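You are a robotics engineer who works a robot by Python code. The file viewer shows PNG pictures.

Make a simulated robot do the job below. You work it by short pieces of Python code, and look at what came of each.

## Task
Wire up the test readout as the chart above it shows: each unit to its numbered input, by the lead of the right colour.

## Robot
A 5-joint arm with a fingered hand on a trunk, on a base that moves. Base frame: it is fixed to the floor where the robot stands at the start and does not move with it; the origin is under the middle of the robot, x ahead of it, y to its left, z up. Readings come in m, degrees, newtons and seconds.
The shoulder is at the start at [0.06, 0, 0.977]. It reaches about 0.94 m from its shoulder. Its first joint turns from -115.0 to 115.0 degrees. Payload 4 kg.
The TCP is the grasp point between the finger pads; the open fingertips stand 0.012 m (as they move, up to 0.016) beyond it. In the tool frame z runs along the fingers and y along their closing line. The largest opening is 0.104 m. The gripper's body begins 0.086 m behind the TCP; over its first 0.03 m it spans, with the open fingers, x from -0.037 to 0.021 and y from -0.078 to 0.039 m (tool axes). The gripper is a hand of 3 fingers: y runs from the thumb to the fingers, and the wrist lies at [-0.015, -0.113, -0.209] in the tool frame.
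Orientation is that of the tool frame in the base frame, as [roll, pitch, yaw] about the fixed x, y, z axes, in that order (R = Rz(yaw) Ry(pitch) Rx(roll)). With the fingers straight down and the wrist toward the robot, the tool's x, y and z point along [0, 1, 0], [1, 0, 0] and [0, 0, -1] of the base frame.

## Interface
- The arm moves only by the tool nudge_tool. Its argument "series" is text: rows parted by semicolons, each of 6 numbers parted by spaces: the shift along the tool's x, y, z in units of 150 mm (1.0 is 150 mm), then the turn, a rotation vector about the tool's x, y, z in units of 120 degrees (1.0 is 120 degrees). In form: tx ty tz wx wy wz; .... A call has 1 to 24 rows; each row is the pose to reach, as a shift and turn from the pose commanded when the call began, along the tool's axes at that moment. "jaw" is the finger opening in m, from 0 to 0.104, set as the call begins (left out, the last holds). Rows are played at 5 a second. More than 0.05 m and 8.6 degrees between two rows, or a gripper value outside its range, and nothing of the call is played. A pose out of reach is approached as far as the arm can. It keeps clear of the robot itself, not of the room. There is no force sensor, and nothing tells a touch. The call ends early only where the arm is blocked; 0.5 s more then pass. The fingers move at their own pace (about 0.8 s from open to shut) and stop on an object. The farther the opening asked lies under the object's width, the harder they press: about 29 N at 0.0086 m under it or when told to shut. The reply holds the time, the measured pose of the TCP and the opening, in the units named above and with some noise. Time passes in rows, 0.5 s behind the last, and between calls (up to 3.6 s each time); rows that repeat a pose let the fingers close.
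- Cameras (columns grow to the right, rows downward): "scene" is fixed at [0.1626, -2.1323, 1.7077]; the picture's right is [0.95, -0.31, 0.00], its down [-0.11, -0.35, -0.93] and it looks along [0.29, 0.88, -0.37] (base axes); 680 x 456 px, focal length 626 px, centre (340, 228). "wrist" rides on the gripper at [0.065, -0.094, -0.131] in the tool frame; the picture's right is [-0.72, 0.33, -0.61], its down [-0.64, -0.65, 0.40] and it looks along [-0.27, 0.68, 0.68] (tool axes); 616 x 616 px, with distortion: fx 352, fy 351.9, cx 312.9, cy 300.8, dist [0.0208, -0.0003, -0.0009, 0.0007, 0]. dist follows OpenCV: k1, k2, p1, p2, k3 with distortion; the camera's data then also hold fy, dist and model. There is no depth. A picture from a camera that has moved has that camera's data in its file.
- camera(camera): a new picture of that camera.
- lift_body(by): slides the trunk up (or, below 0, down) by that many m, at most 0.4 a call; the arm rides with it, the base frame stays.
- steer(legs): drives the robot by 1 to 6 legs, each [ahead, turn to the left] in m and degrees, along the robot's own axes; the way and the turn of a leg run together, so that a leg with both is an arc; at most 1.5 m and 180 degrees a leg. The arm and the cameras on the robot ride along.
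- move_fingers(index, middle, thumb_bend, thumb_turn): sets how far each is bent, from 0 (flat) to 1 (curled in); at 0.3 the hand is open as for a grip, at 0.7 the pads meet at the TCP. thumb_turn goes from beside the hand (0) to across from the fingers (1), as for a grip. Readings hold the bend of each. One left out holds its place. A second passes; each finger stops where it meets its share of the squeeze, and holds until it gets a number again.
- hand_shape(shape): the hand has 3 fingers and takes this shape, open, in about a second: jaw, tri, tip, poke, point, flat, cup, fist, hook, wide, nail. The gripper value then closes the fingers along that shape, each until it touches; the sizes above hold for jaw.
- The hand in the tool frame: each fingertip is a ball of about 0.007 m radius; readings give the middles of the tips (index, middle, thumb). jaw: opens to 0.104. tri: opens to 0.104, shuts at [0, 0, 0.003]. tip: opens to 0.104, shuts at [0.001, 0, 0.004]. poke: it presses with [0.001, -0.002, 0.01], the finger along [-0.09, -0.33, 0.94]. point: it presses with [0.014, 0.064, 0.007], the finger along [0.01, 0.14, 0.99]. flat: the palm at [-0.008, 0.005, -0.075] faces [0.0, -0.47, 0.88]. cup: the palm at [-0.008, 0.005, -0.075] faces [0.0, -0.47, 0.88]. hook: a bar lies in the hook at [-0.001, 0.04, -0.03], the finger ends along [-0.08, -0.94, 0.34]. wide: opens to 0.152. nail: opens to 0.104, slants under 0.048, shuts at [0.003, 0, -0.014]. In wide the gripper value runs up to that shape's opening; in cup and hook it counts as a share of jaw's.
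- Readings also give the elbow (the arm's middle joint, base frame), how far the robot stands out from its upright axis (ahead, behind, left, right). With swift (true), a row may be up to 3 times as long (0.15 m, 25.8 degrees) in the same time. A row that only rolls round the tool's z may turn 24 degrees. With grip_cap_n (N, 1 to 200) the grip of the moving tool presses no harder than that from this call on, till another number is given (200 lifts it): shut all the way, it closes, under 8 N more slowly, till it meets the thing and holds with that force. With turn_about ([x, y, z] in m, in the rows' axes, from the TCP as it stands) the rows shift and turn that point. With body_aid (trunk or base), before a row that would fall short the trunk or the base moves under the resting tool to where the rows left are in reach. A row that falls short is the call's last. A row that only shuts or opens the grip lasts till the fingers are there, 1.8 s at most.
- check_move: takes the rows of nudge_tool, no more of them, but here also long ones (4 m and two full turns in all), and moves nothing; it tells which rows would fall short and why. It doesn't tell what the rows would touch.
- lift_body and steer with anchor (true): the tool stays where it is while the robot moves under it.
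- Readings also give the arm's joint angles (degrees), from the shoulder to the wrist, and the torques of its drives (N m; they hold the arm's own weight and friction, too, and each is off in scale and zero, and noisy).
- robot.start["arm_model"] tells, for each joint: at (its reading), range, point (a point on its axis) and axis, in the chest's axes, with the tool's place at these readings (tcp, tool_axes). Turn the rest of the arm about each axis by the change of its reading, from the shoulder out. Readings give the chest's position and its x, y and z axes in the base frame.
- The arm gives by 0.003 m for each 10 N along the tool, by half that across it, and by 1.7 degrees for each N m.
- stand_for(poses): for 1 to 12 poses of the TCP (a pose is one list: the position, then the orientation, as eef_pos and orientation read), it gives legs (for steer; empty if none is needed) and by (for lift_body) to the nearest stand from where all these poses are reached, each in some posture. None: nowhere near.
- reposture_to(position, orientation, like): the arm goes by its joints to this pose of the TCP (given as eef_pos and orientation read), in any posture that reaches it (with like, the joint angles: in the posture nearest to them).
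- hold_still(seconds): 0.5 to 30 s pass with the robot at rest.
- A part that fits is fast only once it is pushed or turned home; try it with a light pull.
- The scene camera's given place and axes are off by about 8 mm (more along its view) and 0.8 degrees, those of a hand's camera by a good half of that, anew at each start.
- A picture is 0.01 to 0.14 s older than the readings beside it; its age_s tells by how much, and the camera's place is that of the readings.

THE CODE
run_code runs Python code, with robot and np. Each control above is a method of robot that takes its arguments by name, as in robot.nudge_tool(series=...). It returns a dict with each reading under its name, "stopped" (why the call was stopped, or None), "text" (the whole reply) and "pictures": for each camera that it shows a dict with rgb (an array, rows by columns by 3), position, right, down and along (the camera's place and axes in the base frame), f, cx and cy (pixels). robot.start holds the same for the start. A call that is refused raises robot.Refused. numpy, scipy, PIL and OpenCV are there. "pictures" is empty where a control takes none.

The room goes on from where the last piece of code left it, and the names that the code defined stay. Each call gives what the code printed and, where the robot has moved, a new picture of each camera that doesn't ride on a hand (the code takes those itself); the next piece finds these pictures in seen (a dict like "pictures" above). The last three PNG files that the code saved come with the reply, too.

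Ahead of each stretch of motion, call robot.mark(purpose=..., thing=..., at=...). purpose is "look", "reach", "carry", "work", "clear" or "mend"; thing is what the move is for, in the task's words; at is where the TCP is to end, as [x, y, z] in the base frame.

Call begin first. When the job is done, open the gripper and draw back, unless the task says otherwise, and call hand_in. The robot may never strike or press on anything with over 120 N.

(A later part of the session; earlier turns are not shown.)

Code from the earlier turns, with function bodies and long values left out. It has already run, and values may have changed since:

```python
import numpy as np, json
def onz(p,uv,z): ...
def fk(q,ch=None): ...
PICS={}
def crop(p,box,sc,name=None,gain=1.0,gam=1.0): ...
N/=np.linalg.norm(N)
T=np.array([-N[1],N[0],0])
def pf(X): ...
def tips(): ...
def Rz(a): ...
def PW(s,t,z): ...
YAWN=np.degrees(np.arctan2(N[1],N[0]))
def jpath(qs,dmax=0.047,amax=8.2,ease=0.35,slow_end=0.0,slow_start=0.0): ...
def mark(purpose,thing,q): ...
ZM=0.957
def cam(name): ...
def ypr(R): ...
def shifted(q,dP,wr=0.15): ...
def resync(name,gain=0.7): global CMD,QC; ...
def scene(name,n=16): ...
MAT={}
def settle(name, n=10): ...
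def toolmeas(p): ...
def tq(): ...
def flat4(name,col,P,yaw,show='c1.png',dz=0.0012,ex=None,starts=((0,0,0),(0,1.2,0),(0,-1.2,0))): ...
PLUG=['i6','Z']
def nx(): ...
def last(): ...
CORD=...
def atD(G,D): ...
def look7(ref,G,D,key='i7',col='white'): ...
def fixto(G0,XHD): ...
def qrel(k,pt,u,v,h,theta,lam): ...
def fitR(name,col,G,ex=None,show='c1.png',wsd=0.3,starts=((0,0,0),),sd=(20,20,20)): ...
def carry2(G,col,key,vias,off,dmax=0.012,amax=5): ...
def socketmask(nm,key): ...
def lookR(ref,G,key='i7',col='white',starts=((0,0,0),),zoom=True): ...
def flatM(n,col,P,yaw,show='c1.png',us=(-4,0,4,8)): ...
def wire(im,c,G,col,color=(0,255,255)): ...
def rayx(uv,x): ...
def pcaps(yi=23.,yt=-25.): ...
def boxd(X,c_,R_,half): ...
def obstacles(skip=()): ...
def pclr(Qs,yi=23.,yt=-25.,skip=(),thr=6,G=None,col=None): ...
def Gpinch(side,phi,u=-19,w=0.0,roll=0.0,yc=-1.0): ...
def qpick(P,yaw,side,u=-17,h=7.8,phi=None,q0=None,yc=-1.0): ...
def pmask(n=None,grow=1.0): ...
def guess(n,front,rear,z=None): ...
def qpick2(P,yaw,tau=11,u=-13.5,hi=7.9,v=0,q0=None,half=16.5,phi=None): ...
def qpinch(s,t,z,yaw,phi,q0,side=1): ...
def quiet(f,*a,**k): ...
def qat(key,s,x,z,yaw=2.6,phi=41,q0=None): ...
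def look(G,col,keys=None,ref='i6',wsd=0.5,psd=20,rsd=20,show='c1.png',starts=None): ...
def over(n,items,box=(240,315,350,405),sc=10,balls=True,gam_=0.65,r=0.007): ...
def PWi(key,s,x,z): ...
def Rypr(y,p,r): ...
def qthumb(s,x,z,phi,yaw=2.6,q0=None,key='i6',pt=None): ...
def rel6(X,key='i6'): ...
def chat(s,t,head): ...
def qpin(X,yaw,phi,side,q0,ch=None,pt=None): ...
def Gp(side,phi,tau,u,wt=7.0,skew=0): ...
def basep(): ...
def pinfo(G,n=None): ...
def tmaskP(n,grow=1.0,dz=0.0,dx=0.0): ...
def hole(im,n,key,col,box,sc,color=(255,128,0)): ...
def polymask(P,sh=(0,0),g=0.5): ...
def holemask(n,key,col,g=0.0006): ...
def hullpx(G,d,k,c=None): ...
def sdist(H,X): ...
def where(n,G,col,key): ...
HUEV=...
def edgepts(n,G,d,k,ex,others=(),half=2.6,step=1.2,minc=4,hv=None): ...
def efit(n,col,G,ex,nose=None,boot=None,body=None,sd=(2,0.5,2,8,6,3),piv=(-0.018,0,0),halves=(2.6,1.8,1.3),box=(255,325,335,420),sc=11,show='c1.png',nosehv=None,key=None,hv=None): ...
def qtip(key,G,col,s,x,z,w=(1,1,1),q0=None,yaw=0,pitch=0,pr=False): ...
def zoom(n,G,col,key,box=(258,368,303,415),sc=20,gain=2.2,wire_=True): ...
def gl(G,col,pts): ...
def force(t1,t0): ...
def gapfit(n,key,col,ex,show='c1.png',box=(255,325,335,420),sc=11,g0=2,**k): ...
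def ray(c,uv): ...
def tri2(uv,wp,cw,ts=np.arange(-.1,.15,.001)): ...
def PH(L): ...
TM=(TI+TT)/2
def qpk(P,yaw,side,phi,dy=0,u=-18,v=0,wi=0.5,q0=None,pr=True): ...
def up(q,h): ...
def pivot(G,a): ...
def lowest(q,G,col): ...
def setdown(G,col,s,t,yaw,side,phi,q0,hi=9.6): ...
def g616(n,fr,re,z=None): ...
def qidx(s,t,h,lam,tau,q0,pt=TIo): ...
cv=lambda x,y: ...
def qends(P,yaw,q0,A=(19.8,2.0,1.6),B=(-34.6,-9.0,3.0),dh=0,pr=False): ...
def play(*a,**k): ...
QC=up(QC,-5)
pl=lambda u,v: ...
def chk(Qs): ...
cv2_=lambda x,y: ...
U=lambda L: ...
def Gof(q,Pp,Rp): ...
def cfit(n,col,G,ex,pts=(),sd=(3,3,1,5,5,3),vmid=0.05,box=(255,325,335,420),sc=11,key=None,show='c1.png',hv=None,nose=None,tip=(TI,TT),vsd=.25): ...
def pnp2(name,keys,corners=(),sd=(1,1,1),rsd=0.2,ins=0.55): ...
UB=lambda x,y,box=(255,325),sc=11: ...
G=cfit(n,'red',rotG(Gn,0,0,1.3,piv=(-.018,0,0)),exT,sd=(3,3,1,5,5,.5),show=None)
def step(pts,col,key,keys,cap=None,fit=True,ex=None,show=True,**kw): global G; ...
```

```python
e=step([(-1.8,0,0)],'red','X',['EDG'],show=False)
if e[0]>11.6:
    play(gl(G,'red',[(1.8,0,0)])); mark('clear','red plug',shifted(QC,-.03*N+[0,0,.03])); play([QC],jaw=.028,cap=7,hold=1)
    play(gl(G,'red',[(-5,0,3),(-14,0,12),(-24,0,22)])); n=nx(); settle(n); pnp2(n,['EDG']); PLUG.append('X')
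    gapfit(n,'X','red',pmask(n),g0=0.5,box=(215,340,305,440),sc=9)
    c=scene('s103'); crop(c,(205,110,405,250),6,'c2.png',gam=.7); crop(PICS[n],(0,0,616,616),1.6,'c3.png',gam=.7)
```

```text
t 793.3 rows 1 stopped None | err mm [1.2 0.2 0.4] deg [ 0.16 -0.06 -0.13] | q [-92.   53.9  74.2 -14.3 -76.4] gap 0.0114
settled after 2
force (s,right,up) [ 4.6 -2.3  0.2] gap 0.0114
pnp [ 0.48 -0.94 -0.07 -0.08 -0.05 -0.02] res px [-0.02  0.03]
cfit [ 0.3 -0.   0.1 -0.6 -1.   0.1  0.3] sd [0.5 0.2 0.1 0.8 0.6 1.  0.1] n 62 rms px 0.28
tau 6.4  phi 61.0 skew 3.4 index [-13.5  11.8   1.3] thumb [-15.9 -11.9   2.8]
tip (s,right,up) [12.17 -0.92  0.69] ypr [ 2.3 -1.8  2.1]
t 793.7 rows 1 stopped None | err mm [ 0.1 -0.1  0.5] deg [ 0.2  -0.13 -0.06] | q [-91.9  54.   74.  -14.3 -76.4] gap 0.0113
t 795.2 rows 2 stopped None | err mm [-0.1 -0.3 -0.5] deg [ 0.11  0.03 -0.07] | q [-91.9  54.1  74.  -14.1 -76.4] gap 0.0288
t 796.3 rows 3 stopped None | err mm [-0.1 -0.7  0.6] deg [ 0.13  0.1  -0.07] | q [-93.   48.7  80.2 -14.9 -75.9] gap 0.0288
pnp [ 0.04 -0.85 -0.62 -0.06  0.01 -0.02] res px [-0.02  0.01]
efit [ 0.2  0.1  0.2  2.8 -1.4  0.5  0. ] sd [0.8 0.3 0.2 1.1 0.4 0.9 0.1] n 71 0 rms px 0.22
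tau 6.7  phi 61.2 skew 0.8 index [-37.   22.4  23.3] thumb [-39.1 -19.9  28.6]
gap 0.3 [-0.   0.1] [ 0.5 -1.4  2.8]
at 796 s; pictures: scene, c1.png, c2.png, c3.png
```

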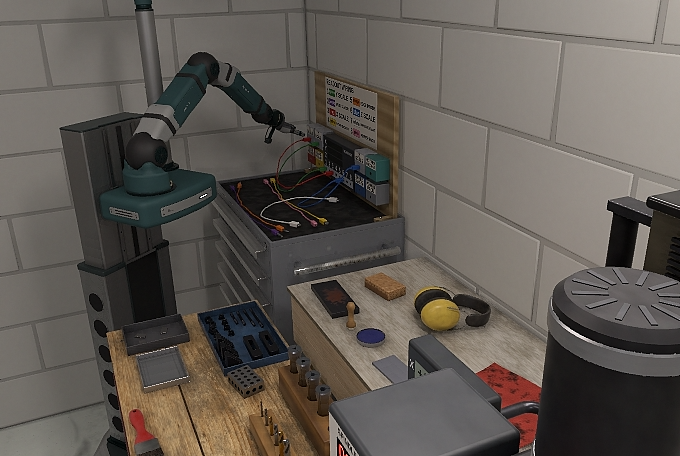

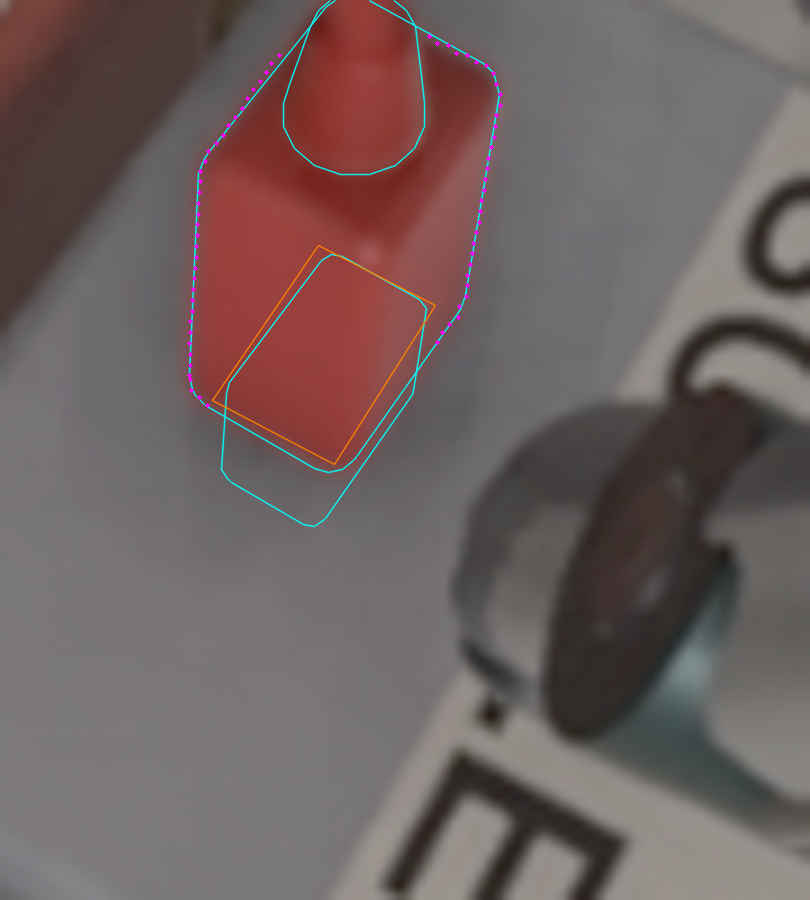

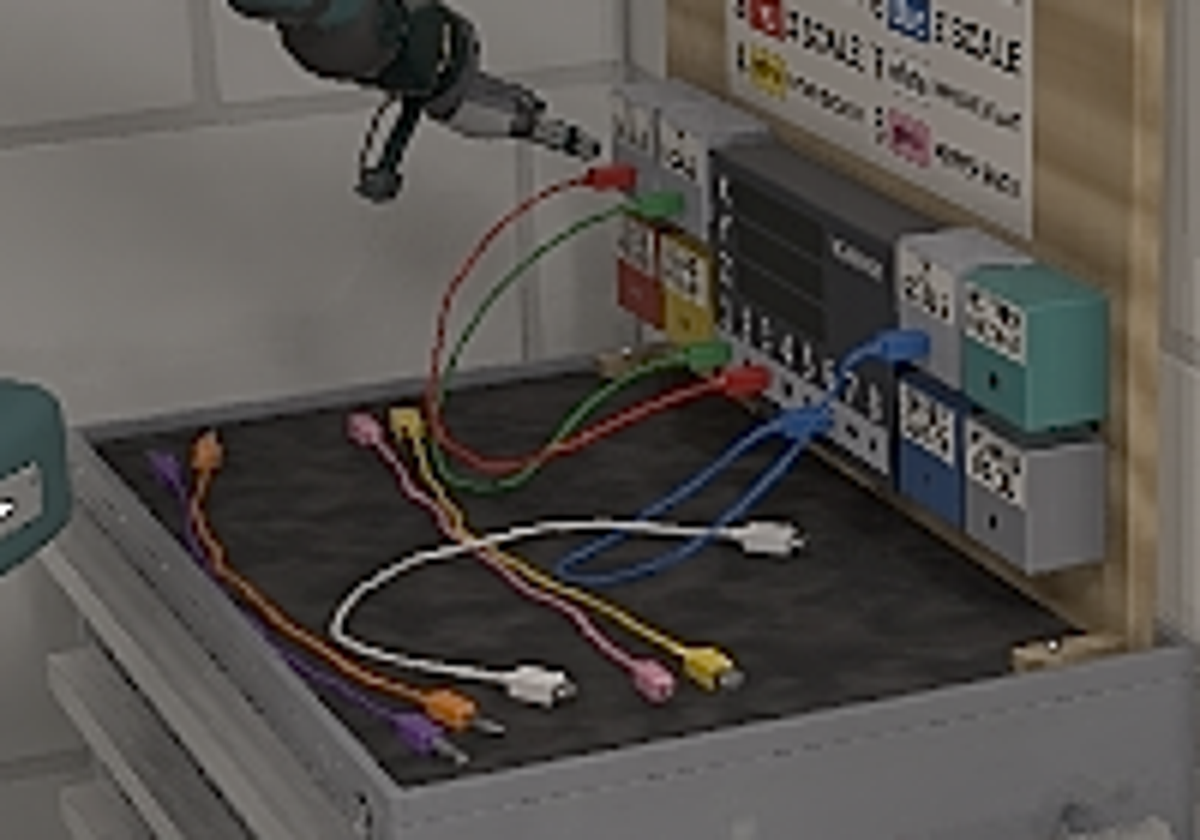

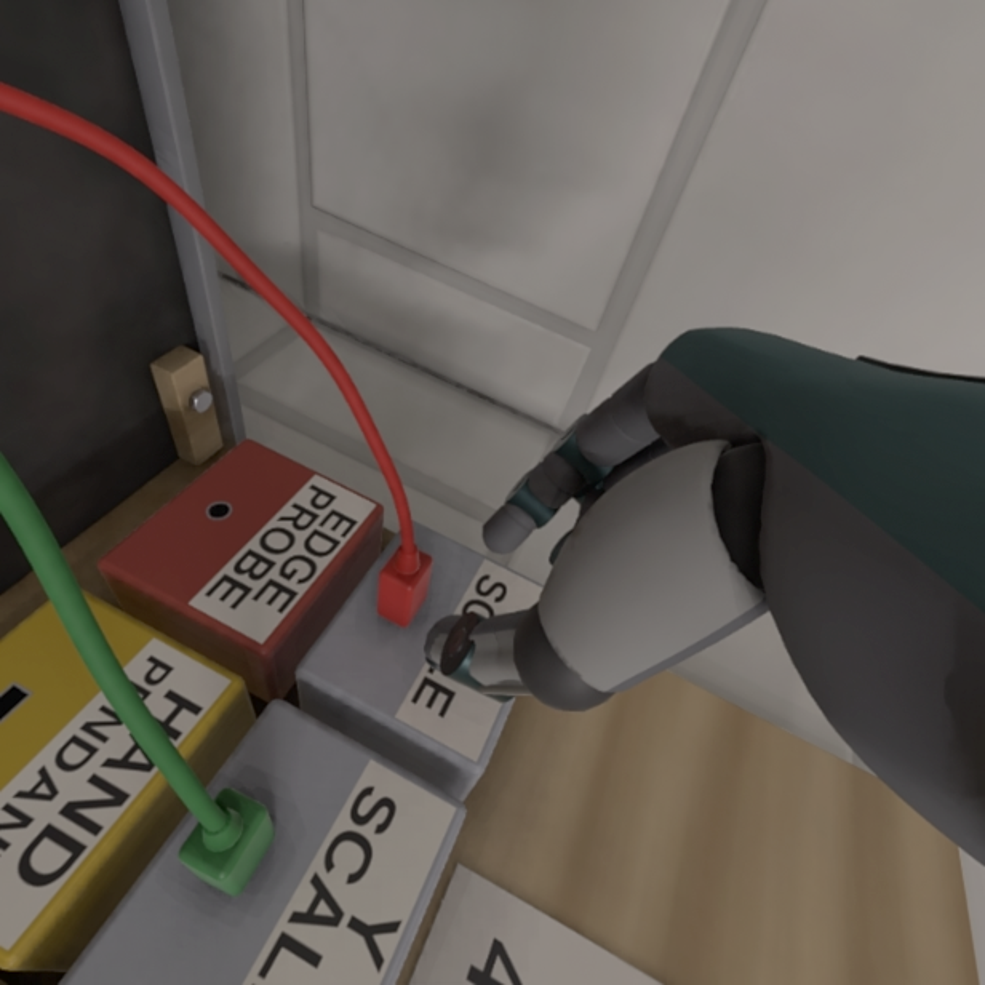

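```python
c=scene('s104'); SP=lambda x,y:np.array([x,y])/6+[205,110]-.42
f_=lambda L,h:[pf(onz(c,SP(*u),ZM+h))[:2].round(3).tolist() for u in L]
print('whiteL rear,front',f_([(742,538),(792,541)],.007),'whiteR',f_([(512,682),(560,688)],.007))
print('white cord',f_([(700,530),(620,523),(540,528),(470,548),(400,575),(345,610),(333,640),(370,662),(440,673)],.004))
print('yellowR',f_([(690,660),(722,673)],.007),'pinkR',f_([(640,674),(662,686)],.007),'orangeR',f_([(428,702),(468,713),(503,730)],.007),'purpleR',f_([(397,724),(432,742),(465,760)],.007))
cw=cam(last()); wp=np.array([(405,545),(395,490),(370,430),(330,355),(270,290),(200,225),(130,160),(60,115),(0,93)])/1.6
R_=[]
for u in [(570,181),(530,200),(490,237),(460,280),(440,330),(430,385)]:
    d_,X=tri2(SP(*u),wp,cw,ts=np.arange(-.02,.2,.001)); print(round(d_,1),(pf(X)-[0,0,ZM]).round(3)); R_.append(X)
crop(c,(260,160,360,230),12,'c1.png',gam=.7)
```

```text
whiteL rear,front [[-0.064, -0.204], [-0.039, -0.223]] whiteR [[-0.266, -0.364], [-0.246, -0.383]]
white cord [[-0.077, -0.172], [-0.115, -0.139], [-0.162, -0.126], [-0.211, -0.142], [-0.264, -0.168], [-0.31, -0.21], [-0.331, -0.253], [-0.323, -0.294], [-0.294, -0.327]]
yellowR [[-0.168, -0.376], [-0.16, -0.401]] pinkR [[-0.2, -0.383], [-0.196, -0.405]] orangeR [[-0.316, -0.372], [-0.303, -0.396], [-0.294, -0.426]] purpleR [[-0.341, -0.394], [-0.333, -0.425], [-0.325, -0.456]]
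0.1 [-0.045  0.115  0.15 ]
0.0 [-0.072  0.117  0.14 ]
0.3 [-0.099  0.121  0.118]
0.2 [-0.124  0.112  0.094]
15.1 [-0.142  0.105  0.065]
61.6 [-0.136  0.15   0.014]
at 796 s; pictures: c1.png
```

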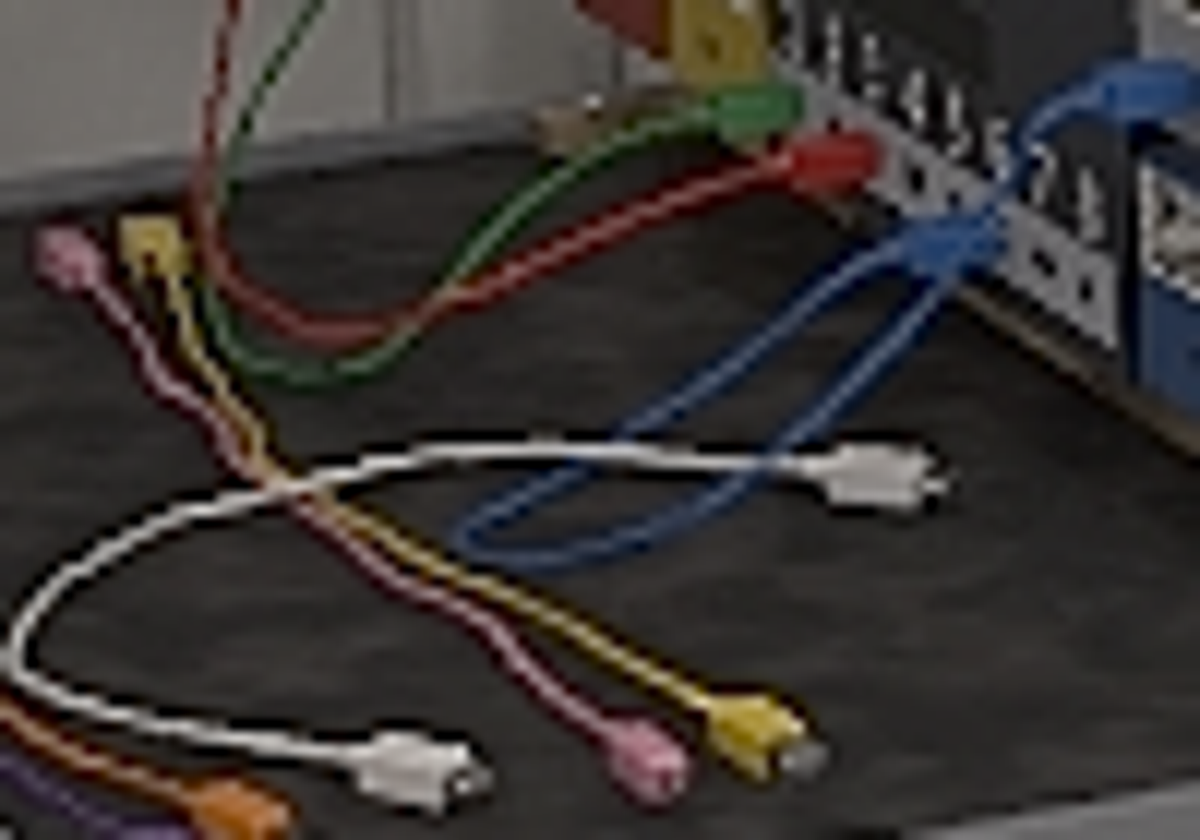

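```python
CORD['red X']=PH([(-37,119,150),(-72,117,140),(-99,118,118),(-124,112,94),(-146,98,62),(-160,65,35),(-160,20,22),(-145,-25,24),(-110,-65,42),(-70,-90,62),(-37,-97,70)]); CORD.pop('red i3')
resync(last(),0.5)
def qair(s,t,h,yaw,phi,side,q0): return quiet(qpin,PW(s,t,ZM+h/1000),yaw,phi,side,q0,pt=TM)[0]
q1=qair(-.09,.105,215,0,58,-1,QC); q2=qair(-.14,-.06,215,-14,50,-1,q1); q3=qair(-.115,-.235,135,-30,42,-1,q2)
print(np.round([QC,q1,q2,q3],1)); Qs=jpath([QC,q1,q2,q3],slow_start=.012); t_=chk(Qs); print(len(Qs),pclr(Qs,yi=21,yt=-22,thr=15),t_)
if t_.startswith('every'):
    mark('reach','white plug',qair(-.055,-.21,12,-25,60,-1,q3)); play(Qs); n=nx(); settle(n); print(n)
    crop(PICS[n],(0,0,616,616),2,'c3.png',gam=.7)
```

```text
[[-92.9  48.6  80.2 -14.8 -76. ]
 [-94.5  37.4  90.6 -10.6 -72.5]
 [-85.1  19.4 118.  -17.  -62.6]
 [-68.3  24.6 119.7 -12.4 -63.1]]
12 [] every row is in reach
fingertips at the last pose, as now bent (base frame): [[0.716, -0.14, 1.092], [0.683, -0.146, 1.138], [0.698, -0.179, 1.098]]
t 799.2 rows 12 stopped None | err mm [-1.7  1.2 -1. ] deg [ 0.06 -0.12  0.15] | q [-68.5  24.7 120.  -12.9 -63.1] gap 0.0288
w419
at 799 s; pictures: scene, c3.png
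```

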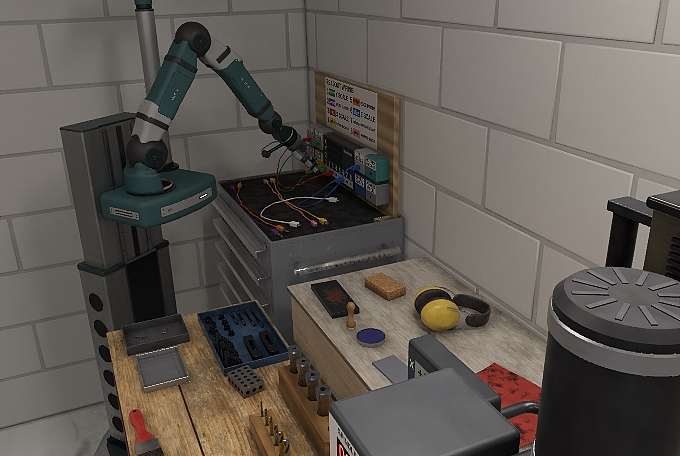

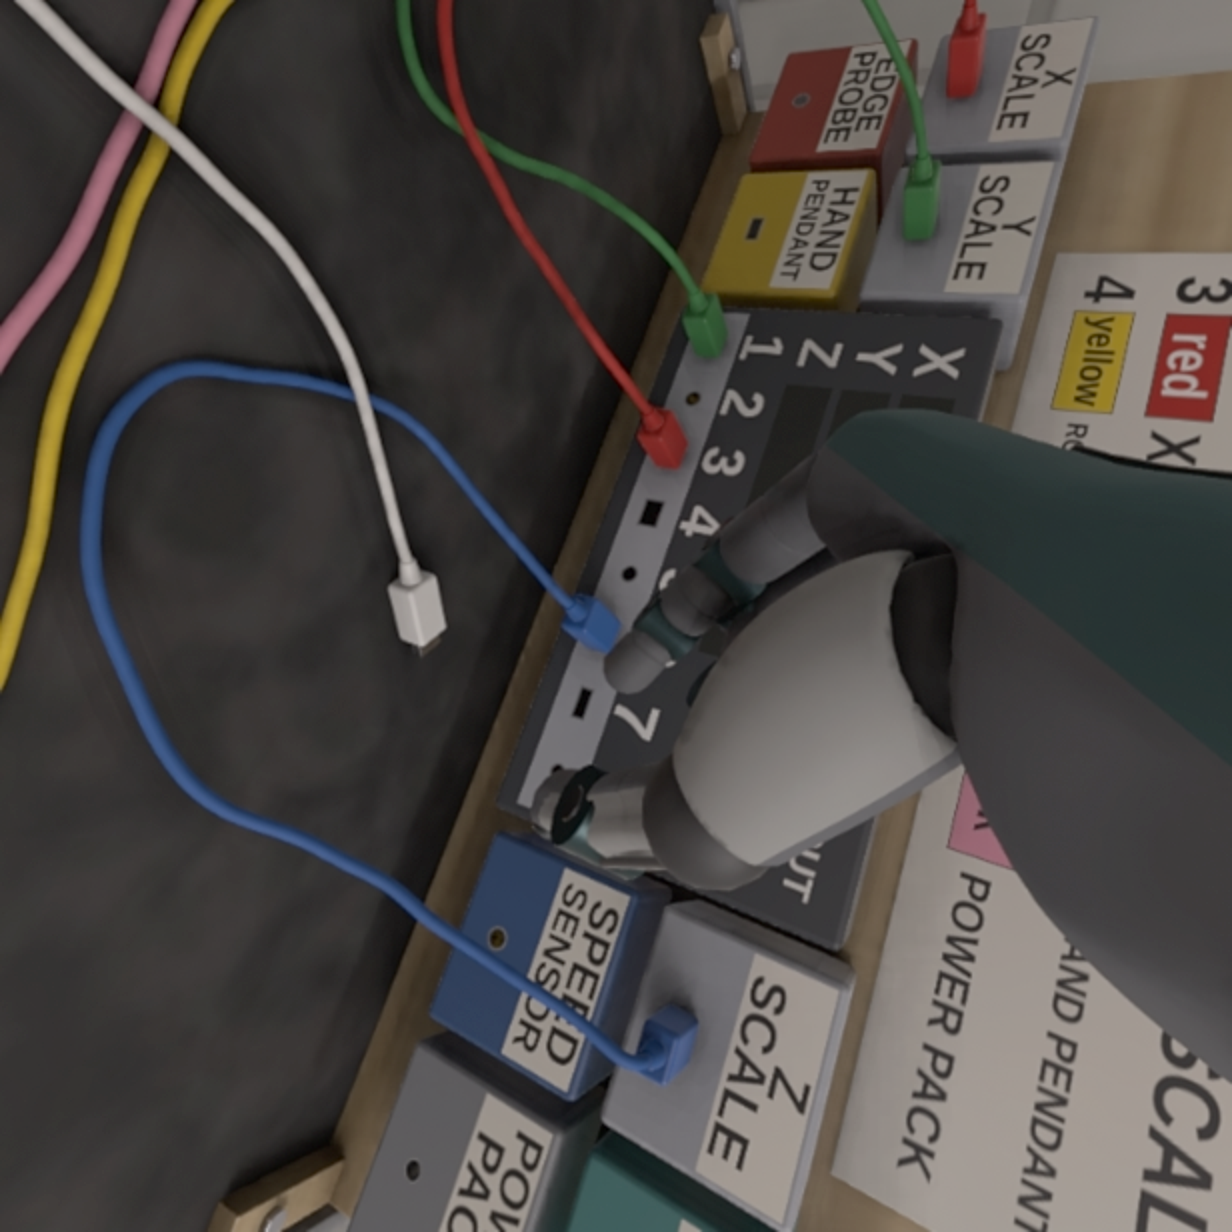

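```python
n=last(); pnp2(n,['i4','i5','i7','SPD','PWR','i2'],sd=(2,2,2),rsd=.3)
P_,y_=guess(n,(424,636),(408,586)); print(pf(P_),y_-YAWN); G,MAT['whiteL']=flat4(n,'white',P_,y_,ex=pmask(n),show='c2.png')
Pt,Rt=toolmeas(PICS[n]); HUEV.setdefault('white',(1/3,1/3,1/3)); Gn=efit(n,'white',G,pmask(n),sd=(4,4,.7,6,10,8),box=(180,265,240,340),sc=12,hv=(.33,.33,.33)); print(ypr(Rz(YAWN).T@Rt@Gn[1]), pf(Pt+Rt@Gn[0])-[0,0,ZM])
cw=cam(n); SQ=lambda x,y:np.array([x,y])/12+[260,160]-.46
def tric(L,wp,t0,t1):
    out=[]
    for u in L: d_,X=tri2(SQ(*u),np.array(wp)/2-.25,cw,ts=np.arange(t0,t1,.001)); out.append(X); print((round(d_,1),((pf(X)-[0,0,ZM])*1000).round().tolist()),end=' ')
    print(); return np.array(out)
W_=tric([(790,468),(700,460),(620,452),(540,446),(450,452),(370,468),(290,488)],[(408,565),(385,470),(360,385),(325,315),(280,250),(220,185),(160,125),(90,65),(20,0)],-.25,-.1)
B1=tric([(880,258),(800,310),(720,365),(640,420),(560,470),(490,510)],[(570,605),(520,548),(470,490),(420,430),(370,400),(300,380),(220,370),(160,375),(115,415),(95,470),(92,550)],-.24,-.12)
B2=tric([(1030,140),(990,210),(930,290),(860,380),(790,450),(700,515),(620,548),(540,560)],[(650,1060),(620,1055),(560,1010),(480,955),(400,895),(320,850),(240,820),(180,770),(130,680),(97,590),(92,520)],-.35,-.2)
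Gr_=tric([(680,120),(600,160),(520,225),(450,295),(390,350),(320,378)],[(700,290),(670,250),(620,205),(560,175),(500,152),(450,120),(415,70),(402,10)],-.08,.03)
Rr_=tric([(760,175),(680,205),(600,240),(520,275),(450,300),(370,330)],[(650,410),(610,355),(560,285),(510,205),(470,130),(448,70),(443,5)],-.12,.03)
```

```text
pnp [-0.44 -0.8  -0.34 -0.02  0.03 -0.01] res px [ 0.    0.09 -0.   -0.02 -0.03  0.05  0.02 -0.08 -0.01  0.03  0.01 -0.06]
[-0.0372 -0.2174  0.9671] -35.71598092129783
flat [-0.0375 -0.217 ] yaw -40.1 moved [-0.5  0.2] -4.4 rms 13.6
theta 37.4 nose down 25.8 left side down 37.2 front XHD [ 35.1 -23.1 147.1] index [-52.5 -42.9 123.7] thumb [-46.4 -84.7 130.1]
efit [ 0.1  0.1 -0.2  4.9  2.4  1.3 -0.2] sd [0.5 0.6 0.7 2.5 1.4 1.2 0.1] n 62 0 rms px 0.15
tau 12.9  phi 45.7 skew -8.5 index [-58.8 -31.7 125.4] thumb [-53.9 -72.9 135.6]
[-38.8   2.4   4.9] [-0.0372 -0.2167  0.0063]
(np.float64(0.1), [-68.0, -189.0, 6.0]) (np.float64(0.2), [-90.0, -171.0, 6.0]) (np.float64(0.3), [-110.0, -157.0, 7.0]) (np.float64(0.4), [-131.0, -146.0, 9.0]) (np.float64(0.4), [-156.0, -137.0, 8.0]) (np.float64(0.4), [-180.0, -133.0, 5.0]) (np.float64(0.5), [-206.0, -133.0, 3.0]) 
(np.float64(0.2), [-37.0, -187.0, 66.0]) (np.float64(0.2), [-58.0, -175.0, 49.0]) (np.float64(0.4), [-79.0, -163.0, 32.0]) (np.float64(0.4), [-101.0, -152.0, 14.0]) (np.float64(0.1), [-129.0, -158.0, 5.0]) (np.float64(0.3), [-179.0, -232.0, 23.0]) 
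(np.float64(0.0), [-48.0, -319.0, 139.0]) (np.float64(0.0), [-58.0, -313.0, 119.0]) (np.float64(0.3), [-73.0, -305.0, 95.0]) (np.float64(0.1), [-91.0, -296.0, 69.0]) (np.float64(0.2), [-111.0, -291.0, 49.0]) (np.float64(0.7), [-134.0, -281.0, 30.0]) (np.float64(0.1), [-151.0, -262.0, 17.0]) (np.float64(0.4), [-167.0, -238.0, 8.0]) 
(np.float64(0.1), [-35.0, -27.0, 65.0]) (np.float64(0.2), [-64.0, -31.0, 57.0]) (np.float64(0.0), [-95.0, -40.0, 43.0]) (np.float64(0.3), [-125.0, -56.0, 29.0]) (np.float64(0.1), [-146.0, -58.0, 15.0]) (np.float64(0.8), [-162.0, -39.0, 3.0]) 
(np.float64(0.2), [-35.0, -92.0, 65.0]) (np.float64(0.1), [-61.0, -89.0, 58.0]) (np.float64(0.3), [-85.0, -83.0, 49.0]) (np.float64(0.2), [-109.0, -76.0, 39.0]) (np.float64(0.2), [-129.0, -69.0, 32.0]) (np.float64(0.1), [-150.0, -52.0, 20.0])
at 799 s; pictures: c2.png, c1.png
```

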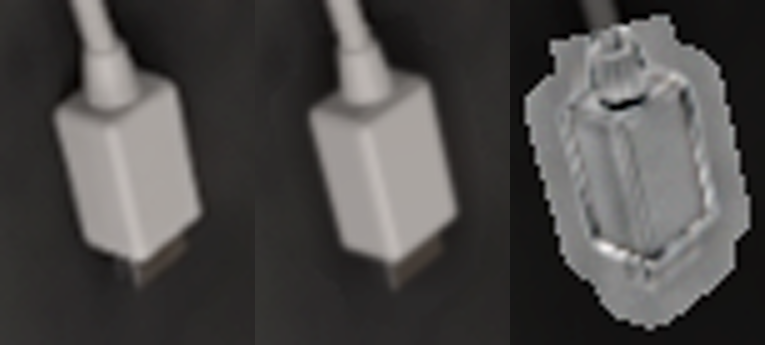

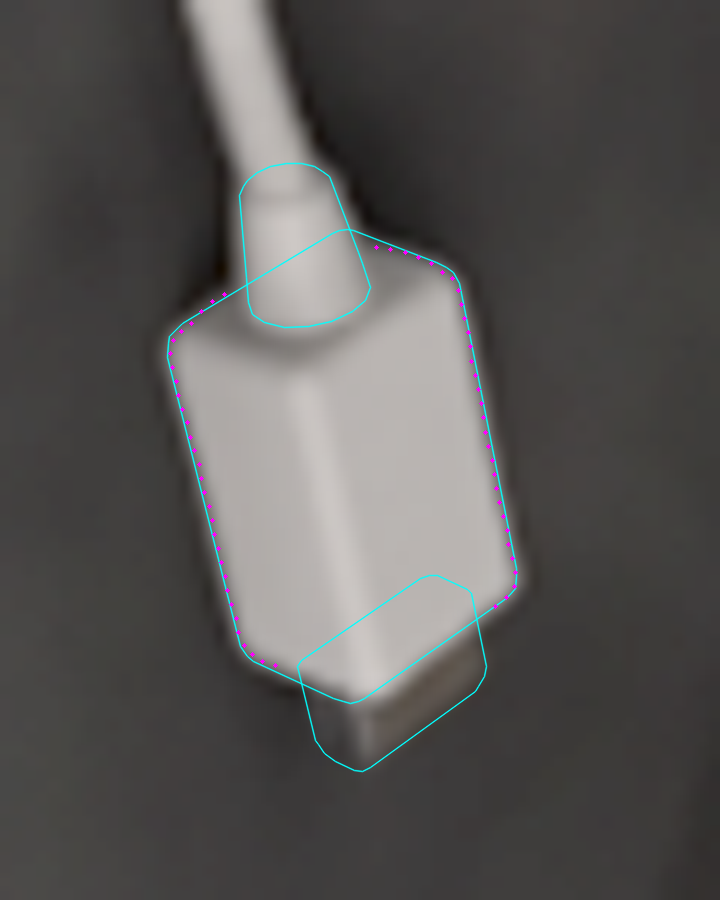

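```python
CORD['blue i6']=PH([(-37,-189,68),(-58,-177,51),(-79,-165,33),(-101,-154,15),(-129,-158,5),(-155,-180,3),(-168,-210,4),(-167,-238,8)])
CORD['blue Z']=PH([(-37,-321,150),(-48,-319,139),(-58,-313,119),(-73,-305,95),(-91,-296,69),(-111,-291,49),(-134,-281,30),(-151,-262,17),(-167,-238,8)])
CORD['green i1']=PH([(-37,-35,70),(-64,-35,61),(-95,-43,46),(-125,-56,30),(-146,-58,15),(-162,-39,4),(-172,0,4)])
CORD['red X']=PH([(-37,119,150),(-72,117,140),(-99,118,118),(-124,112,94),(-146,98,62),(-160,65,35),(-165,20,22),(-163,-25,18),(-150,-53,21),(-129,-70,33),(-109,-78,41),(-85,-86,52),(-61,-93,62),(-37,-97,70)])
P_,y_=MAT['whiteL']; y_=YAWN-39.5; MAT['whiteL']=(P_,y_)
for phi,dy,u in [(25,-8,-14),(34,0,-14),(48,8,-14),(62,12,-14),(72,14,-14),(45,0,-14),(55,6,-14),(15,-8,-14),(20,0,-14)]:
    print(phi,dy,end=' '); q=qpk(P_,y_,-1,phi,dy=dy,u=u,wi=1.6,q0=QC); print('     ',[x for x in pclr([q],yi=19,yt=-20,thr=4,skip=('whiteL',)) if x[2]!='mat' or x[1] not in ('idx1','th1')])
print()
for s_,t_,yw in [(-.10,-.118,-11),(-.11,-.12,-10.5),(-.08,-.125,-12.5),(-.12,-.115,-9.5)]:
    q=qpk(PW(s_,t_,ZM+.0072),YAWN+yw,-1,64,u=-18,wi=1.2,q0=QC); print('     ',[x for x in pclr([q],yi=19,yt=-20,thr=8,skip=('whiteL',)) if x[2]!='mat' or x[1] not in ('idx1','th1')])
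```

```text
25 -8 q [-67.7  48.8  98.6 -11.5 -37.4] tau -0.6 index [-11.8  13.2   1.6] thumb [-16.2 -13.2   2.8]
      [(-9.2, 'mid3', '~blue i6', 0), (-2.5, 'idx3', '~blue i6', 0), (-1.0, 'mid3', 'in i6', 0), (1.0, 'idx2', '~blue i6', 0)]
34 0 q [-68.4  48.9 102.1 -19.8 -47.9] tau -0.4 index [-13.6  13.4   1.6] thumb [-14.4 -13.4   2.8]
      [(-9.7, 'mid3', '~blue i6', 0), (-4.8, 'idx3', '~blue i6', 0), (-1.5, 'idx2', '~blue i6', 0), (2.8, 'mid2', '~blue i6', 0)]
48 8 q [-69.   51.  107.5 -37.7 -59.9] tau -2.1 index [-15.3  13.4   1.6] thumb [-12.7 -13.4   1.8]
      [(-10.1, 'mid3', '~blue i6', 0), (-9.3, 'idx3', '~blue i6', 0), (-2.9, 'idx2', '~blue i6', 0), (-1.2, 'mid2', '~blue i6', 0)]
62 12 q [-69.3  56.9 110.2 -60.4 -65.9] tau -7.9 index [-16.1  13.2   4.5] thumb [-11.9 -13.2   1.6]
      [(-9.4, 'idx3', '~blue i6', 0), (-7.0, 'cam', 'mat', 0), (-4.4, 'mid3', '~blue i6', 0), (-1.6, 'idx2', '~blue i6', 0), (-1.2, 'mid2', '~blue i6', 0)]
72 14 q [-69.3  64.8 108.2 -80.5 -64.6] tau -18.4 index [-16.4  12.6   9.5] thumb [-11.6 -12.6   1.6]
      [(-33.5, 'cam', 'mat', 0), (-30.7, 'stalk', 'mat', 0), (-6.5, 'idx3', '~blue i6', 0), (-1.1, 'idx2', '~blue i6', 0), (1.2, 'th2', 'mat', 0), (2.2, 'mid3', '~blue i6', 0), (2.2, 'th3', 'mat', 0), (3.3, 'mid2', '~blue i6', 0)]
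45 0 q [-68.2  54.5 110.4 -56.3 -44.3] tau -20.4 index [-13.5  12.8   9.8] thumb [-14.5 -12.8   1.6]
      [(-8.1, 'idx3', '~blue i6', 0), (-6.9, 'idx2', '~blue i6', 0), (2.2, 'mid3', '~blue i6', 0), (3.7, 'mid2', '~blue i6', 0)]
55 6 q [-68.6  57.8 110.5 -65.5 -52. ] tau -20.2 index [-14.7  12.7   9.9] thumb [-13.3 -12.7   1.6]
      [(-8.0, 'cam', 'mat', 0), (-7.3, 'idx3', '~blue i6', 0), (-5.9, 'idx2', '~blue i6', 0), (2.1, 'mid3', '~blue i6', 0), (3.3, 'mid2', '~blue i6', 0)]
15 -8 q [-67.7  53.   81.   20.9 -35.9] tau 15.6 index [-12.1  12.5   1.6] thumb [-15.9 -12.5  10.3]
      [(-9.8, 'mid3', 'in i6', 0), (-1.8, 'palmM', 'panel', 0), (1.0, 'mid1', '~blue i6', 0)]
20 0 q [-68.2  51.9  84.   16.8 -45.7] tau 16.2 index [-13.8  12.7   1.6] thumb [-14.2 -12.7  10.5]
      [(-2.7, 'mid3', 'in i6', 0), (-0.0, 'mid1', '~blue i6', 0)]

q [-80.3  51.3 117.1 -52.4 -81.1] tau 8.7 index [-17.3  13.2   1.2] thumb [-18.7 -13.2   6. ]
      [(4.0, 'idx2', 'mat', 0), (7.5, 'mid3', '~red X', 0)]
q [-80.5  50.6 119.  -53.2 -81.6] tau 9.3 index [-17.3  13.2   1.2] thumb [-18.7 -13.2   6.3]
      [(4.0, 'idx2', 'mat', 0)]
q [-78.9  52.2 113.9 -50.4 -80.8] tau 8.4 index [-17.3  13.2   1.2] thumb [-18.7 -13.2   5.9]
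      [(4.0, 'mid3', '~red X', 0), (4.0, 'th1', '~blue i6', 0), (4.1, 'idx2', 'mat', 0), (6.0, 'mid2', '~red X', 0)]
q [-81.4  50.1 120.3 -54.  -81.9] tau 9.7 index [-17.3  13.1   1.2] thumb [-18.7 -13.1   6.5]
      [(3.9, 'idx2', 'mat', 0)]
at 799 s; pictures: none, as the robot has not moved
```

```python
resync(last(),0.7)
qP=qpk(P_,y_,-1,46,dy=8,u=-16,wi=1.7,q0=[-69,51,107,-37,-60])
qa=shifted(qP,-.03*N-.034*T+[0,0,.062]); qb=shifted(qP,-.008*N-.028*T+[0,0,.020]); qc=up(qP,15)
Qs=jpath([QC,qa,qb,qc],dmax=.03,slow_end=.008); t_=chk(Qs); print(len(Qs),t_)
for i,q in enumerate(Qs): print(i,(pf(fk(q)[0])-[0,0,ZM]).round(3),pclr([q],yi=21,yt=-22,thr=3))
```

```text
q [-69.2  50.1 106.8 -33.3 -59.7] tau -0.2 index [-17.3  13.3   1.7] thumb [-14.7 -13.3   2.8]
7 every row is in reach
fingertips at the last pose, as now bent (base frame): [[0.78, -0.106, 0.985], [0.741, -0.115, 1.027], [0.761, -0.144, 0.985]]
0 [-0.108 -0.234  0.125] []
1 [-0.09  -0.238  0.103] []
2 [-0.082 -0.239  0.075] []
3 [-0.074 -0.237  0.047] []
4 [-0.055 -0.228  0.029] []
5 [-0.052 -0.21   0.027] [(-9.0, 'idx2', '~blue i6', 0), (-7.2, 'idx3', '~blue i6', 0), (-5.2, 'mid3', '~blue i6', 0), (-4.2, 'mid2', '~blue i6', 0)]
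6 [-0.052 -0.205  0.027] [(-8.1, 'idx2', '~blue i6', 0), (-7.3, 'mid3', '~blue i6', 0), (-6.3, 'mid2', '~blue i6', 0), (-5.0, 'idx3', '~blue i6', 0)]
at 799 s; pictures: scene
```

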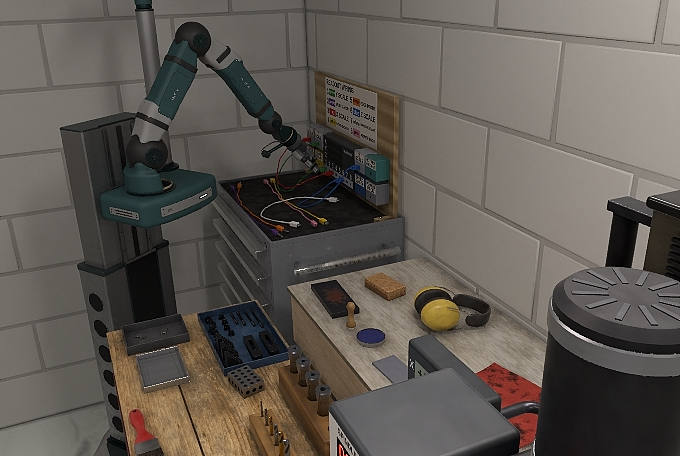

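```python
mark('reach','white plug',qP); play(Qs,jaw=.028); n=nx(); settle(n); print(n,tips())
G,(P2,y2)=flat4(n,'white',*MAT['whiteL'],ex=pmask(n),show='c1.png')
crop(PICS[n],(100,150,450,500),3,'c2.png',gam=.7)
```

```text
t 801.0 rows 7 stopped None | err mm [-0.8 -0.3 -1. ] deg [ 0.42 -0.08 -0.18] | q [-69.2  48.1 107.7 -32.4 -59.3] gap 0.0291
settled after 10
w420 [[-0.0002  0.0211  0.0038]
 [-0.0092 -0.0042 -0.0476]
 [ 0.0003 -0.0216  0.0023]]
flat [-0.0373 -0.2278] yaw -58.1 moved [ 7.1 -8.2] -18.6 rms 11.7
theta 49.8 nose down 14.1 left side down 53.1 front XHD [ -3.4 -27.9  17.4] index [-33.8  19.7  16.8] thumb [-16.1 -19.2  17. ]
at 802 s; pictures: scene, c1.png, c2.png
```

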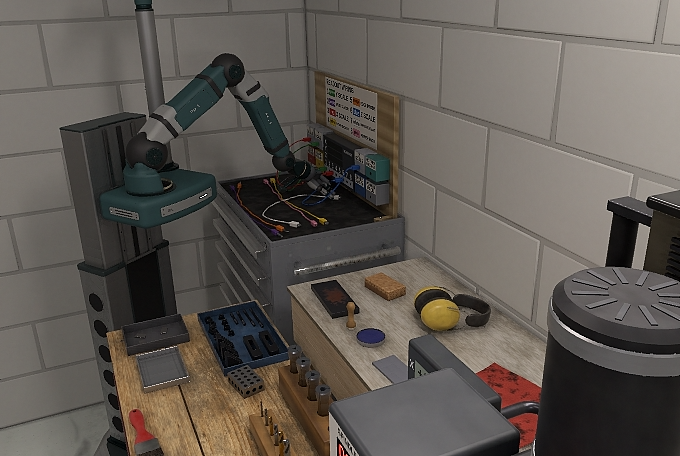

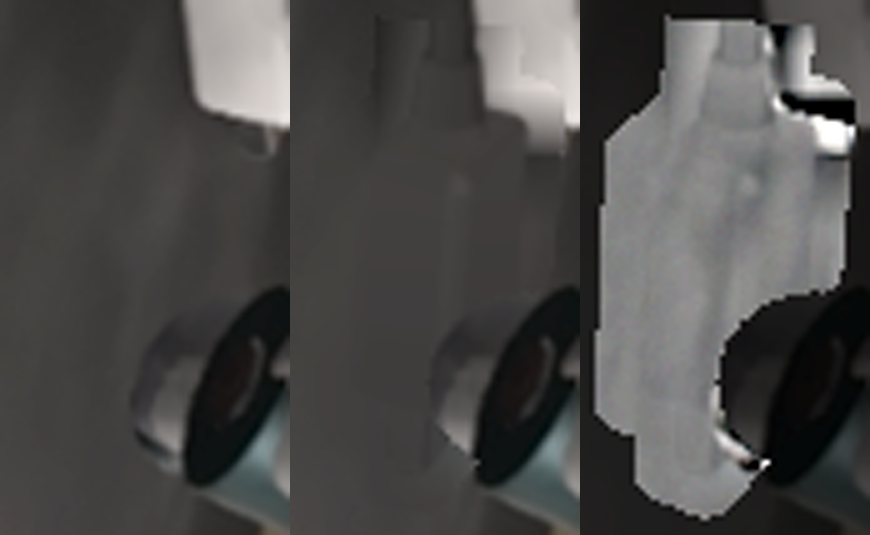

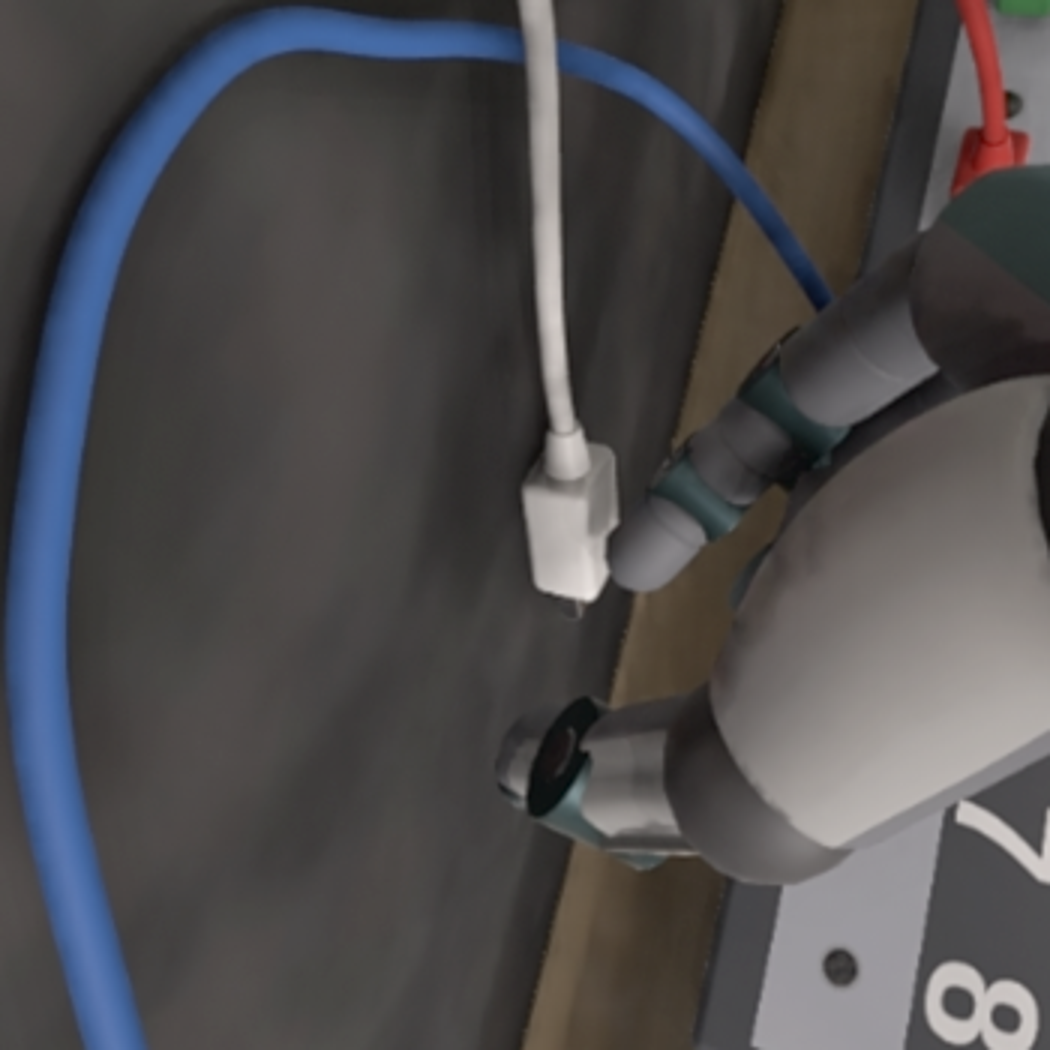

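```python
n=last(); cv3=lambda x,y:(np.array([x,y])/3+[100,150])*2
P_,y_=guess(n,cv3(570,580),cv3(568,470)); print(pf(P_),y_-YAWN); G,(P2,y2)=flat4(n,'white',P_,y_,ex=pmask(n),show='c2.png')
Pt,Rt=toolmeas(PICS[n]); Gn=efit(n,'white',G,pmask(n),sd=(4,4,.7,6,10,8),box=(260,280,320,365),sc=11,hv=(.33,.33,.33)); print(ypr(Rz(YAWN).T@Rt@Gn[1]), pf(Pt+Rt@Gn[0])-[0,0,ZM])
c=scene('s105'); crop(c,(260,150,360,230),12,'c3.png',gam=.7)
```

```text
[-0.0243 -0.195   0.9671] -45.54638526843167
flat [-0.0198 -0.1918] yaw -33.1 moved [0.8 5.5] 12.4 rms 13.2
theta 33.0 nose down 33.9 left side down 38.5 front XHD [-0.2  5.5 39.3] index [-17.3  -7.6  16.8] thumb [-17.6 -50.3  17. ]
efit [ 1.3  1.1 -0.7  6.   0.5 -2.5 -0.2] sd [1.1 1.  0.5 1.3 0.8 1.4 0.2] n 67 0 rms px 0.36
tau 5.4  phi 46.4 skew -3.9 index [-18.3  -6.9  18.3] thumb [-16.9 -49.3  23. ]
[-35.6   0.5   6. ] [-0.0185 -0.1922  0.0063]
at 802 s; pictures: c2.png, c1.png, c3.png
```

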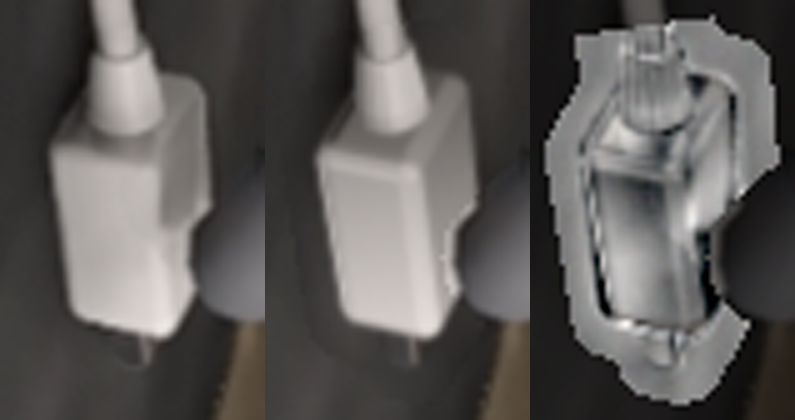

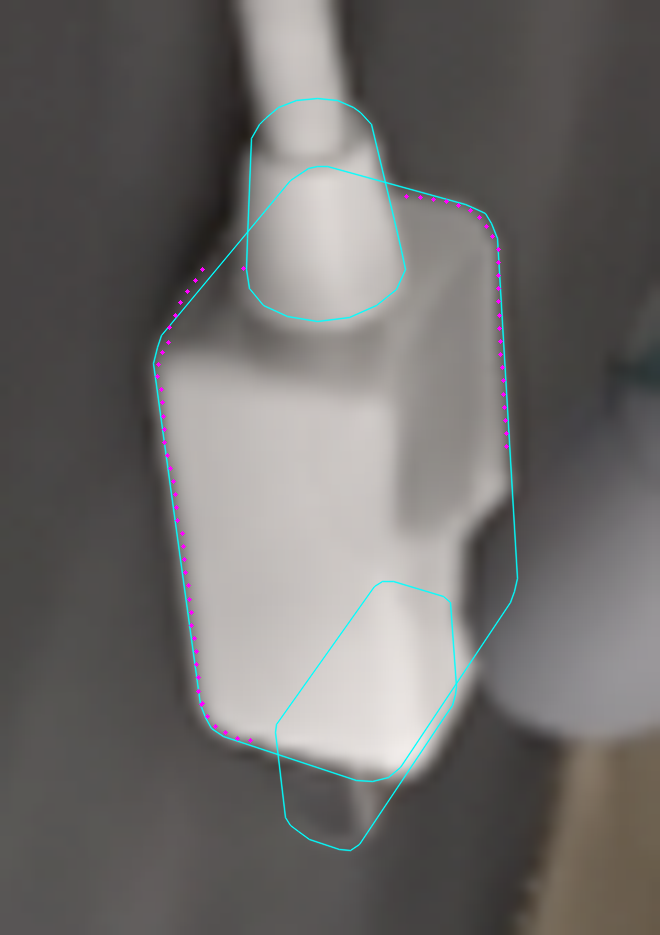

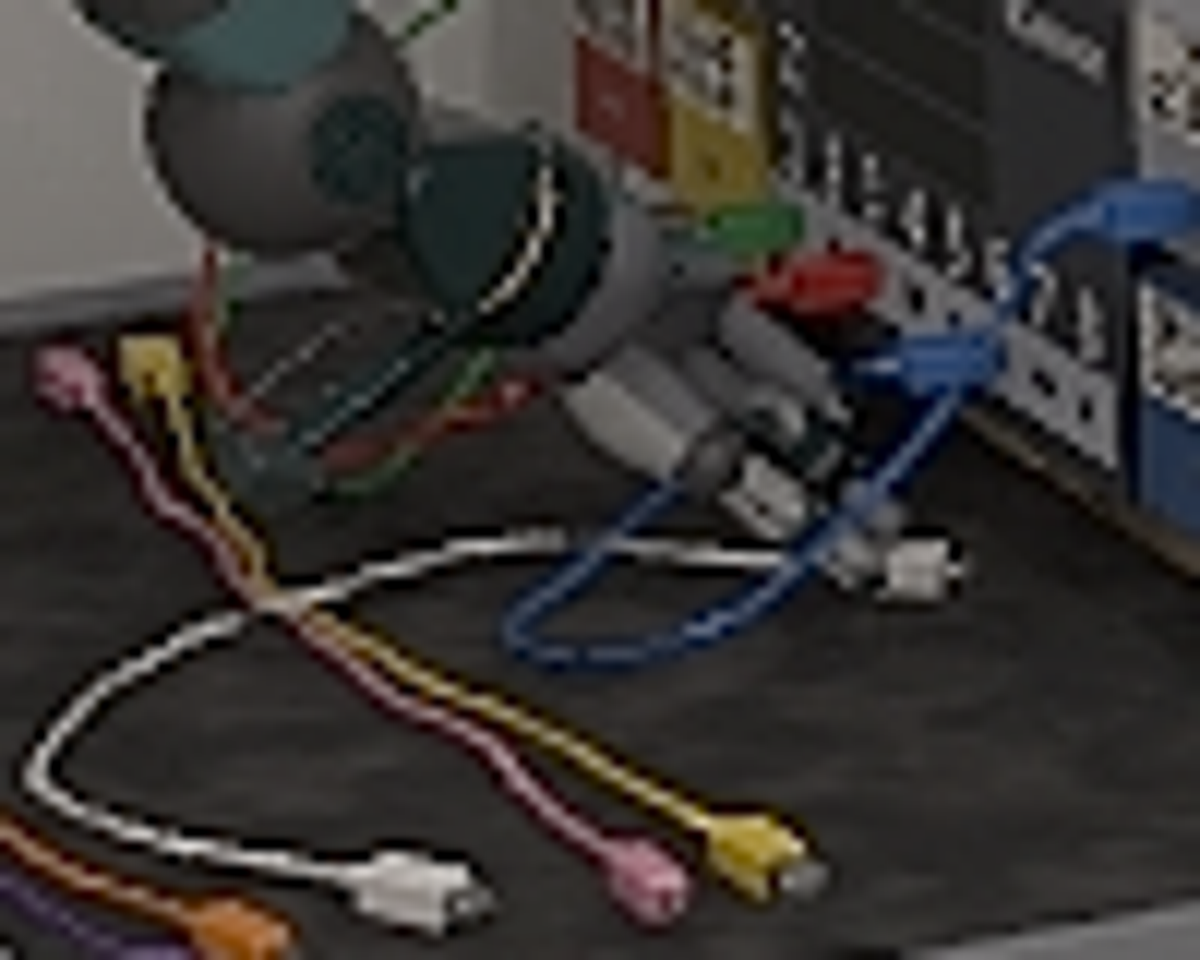

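```python
resync(last(),0.8); Pw=Pt+Rt@Gn[0]; Pw=(Pw+P2)/2; Pw[2]=ZM+.0072; yw=YAWN-34.5; ti=tips()[0]
P0_,R0_=fk(QC); Xi=P0_+R0_@ti; tgt=Pw+Rz(yw)@[-.016,0,.0102]; d_=tgt-Xi; print((d_*1000).round(1))
T0=tq(); q1=shifted(QC,d_*[1,1,0]+[0,0,-.002]); q2=shifted(QC,d_)
mark('mend','white plug',shifted(q2,-.06*N-.05*T)); play([q1,q2]); print(force(tq(),T0)); n=nx(); settle(n); print(tips())
crop(PICS[n],(200,230,400,430),5,'c2.png',gam=.7)
```

```text
[ 5.3  6.4 -6.7]
t 802.4 rows 2 stopped None | err mm [-0.5  0.8  3.5] deg [ 0.14 -0.33  0.08] | q [-69.6  49.4 105.9 -32.3 -59.1] gap 0.0291
[ 0.1 -1.7  3.8]
[[ 0.      0.0203  0.0034]
 [-0.0088 -0.0024 -0.0462]
 [ 0.0003 -0.0216  0.0023]]
at 802 s; pictures: scene, c2.png
```

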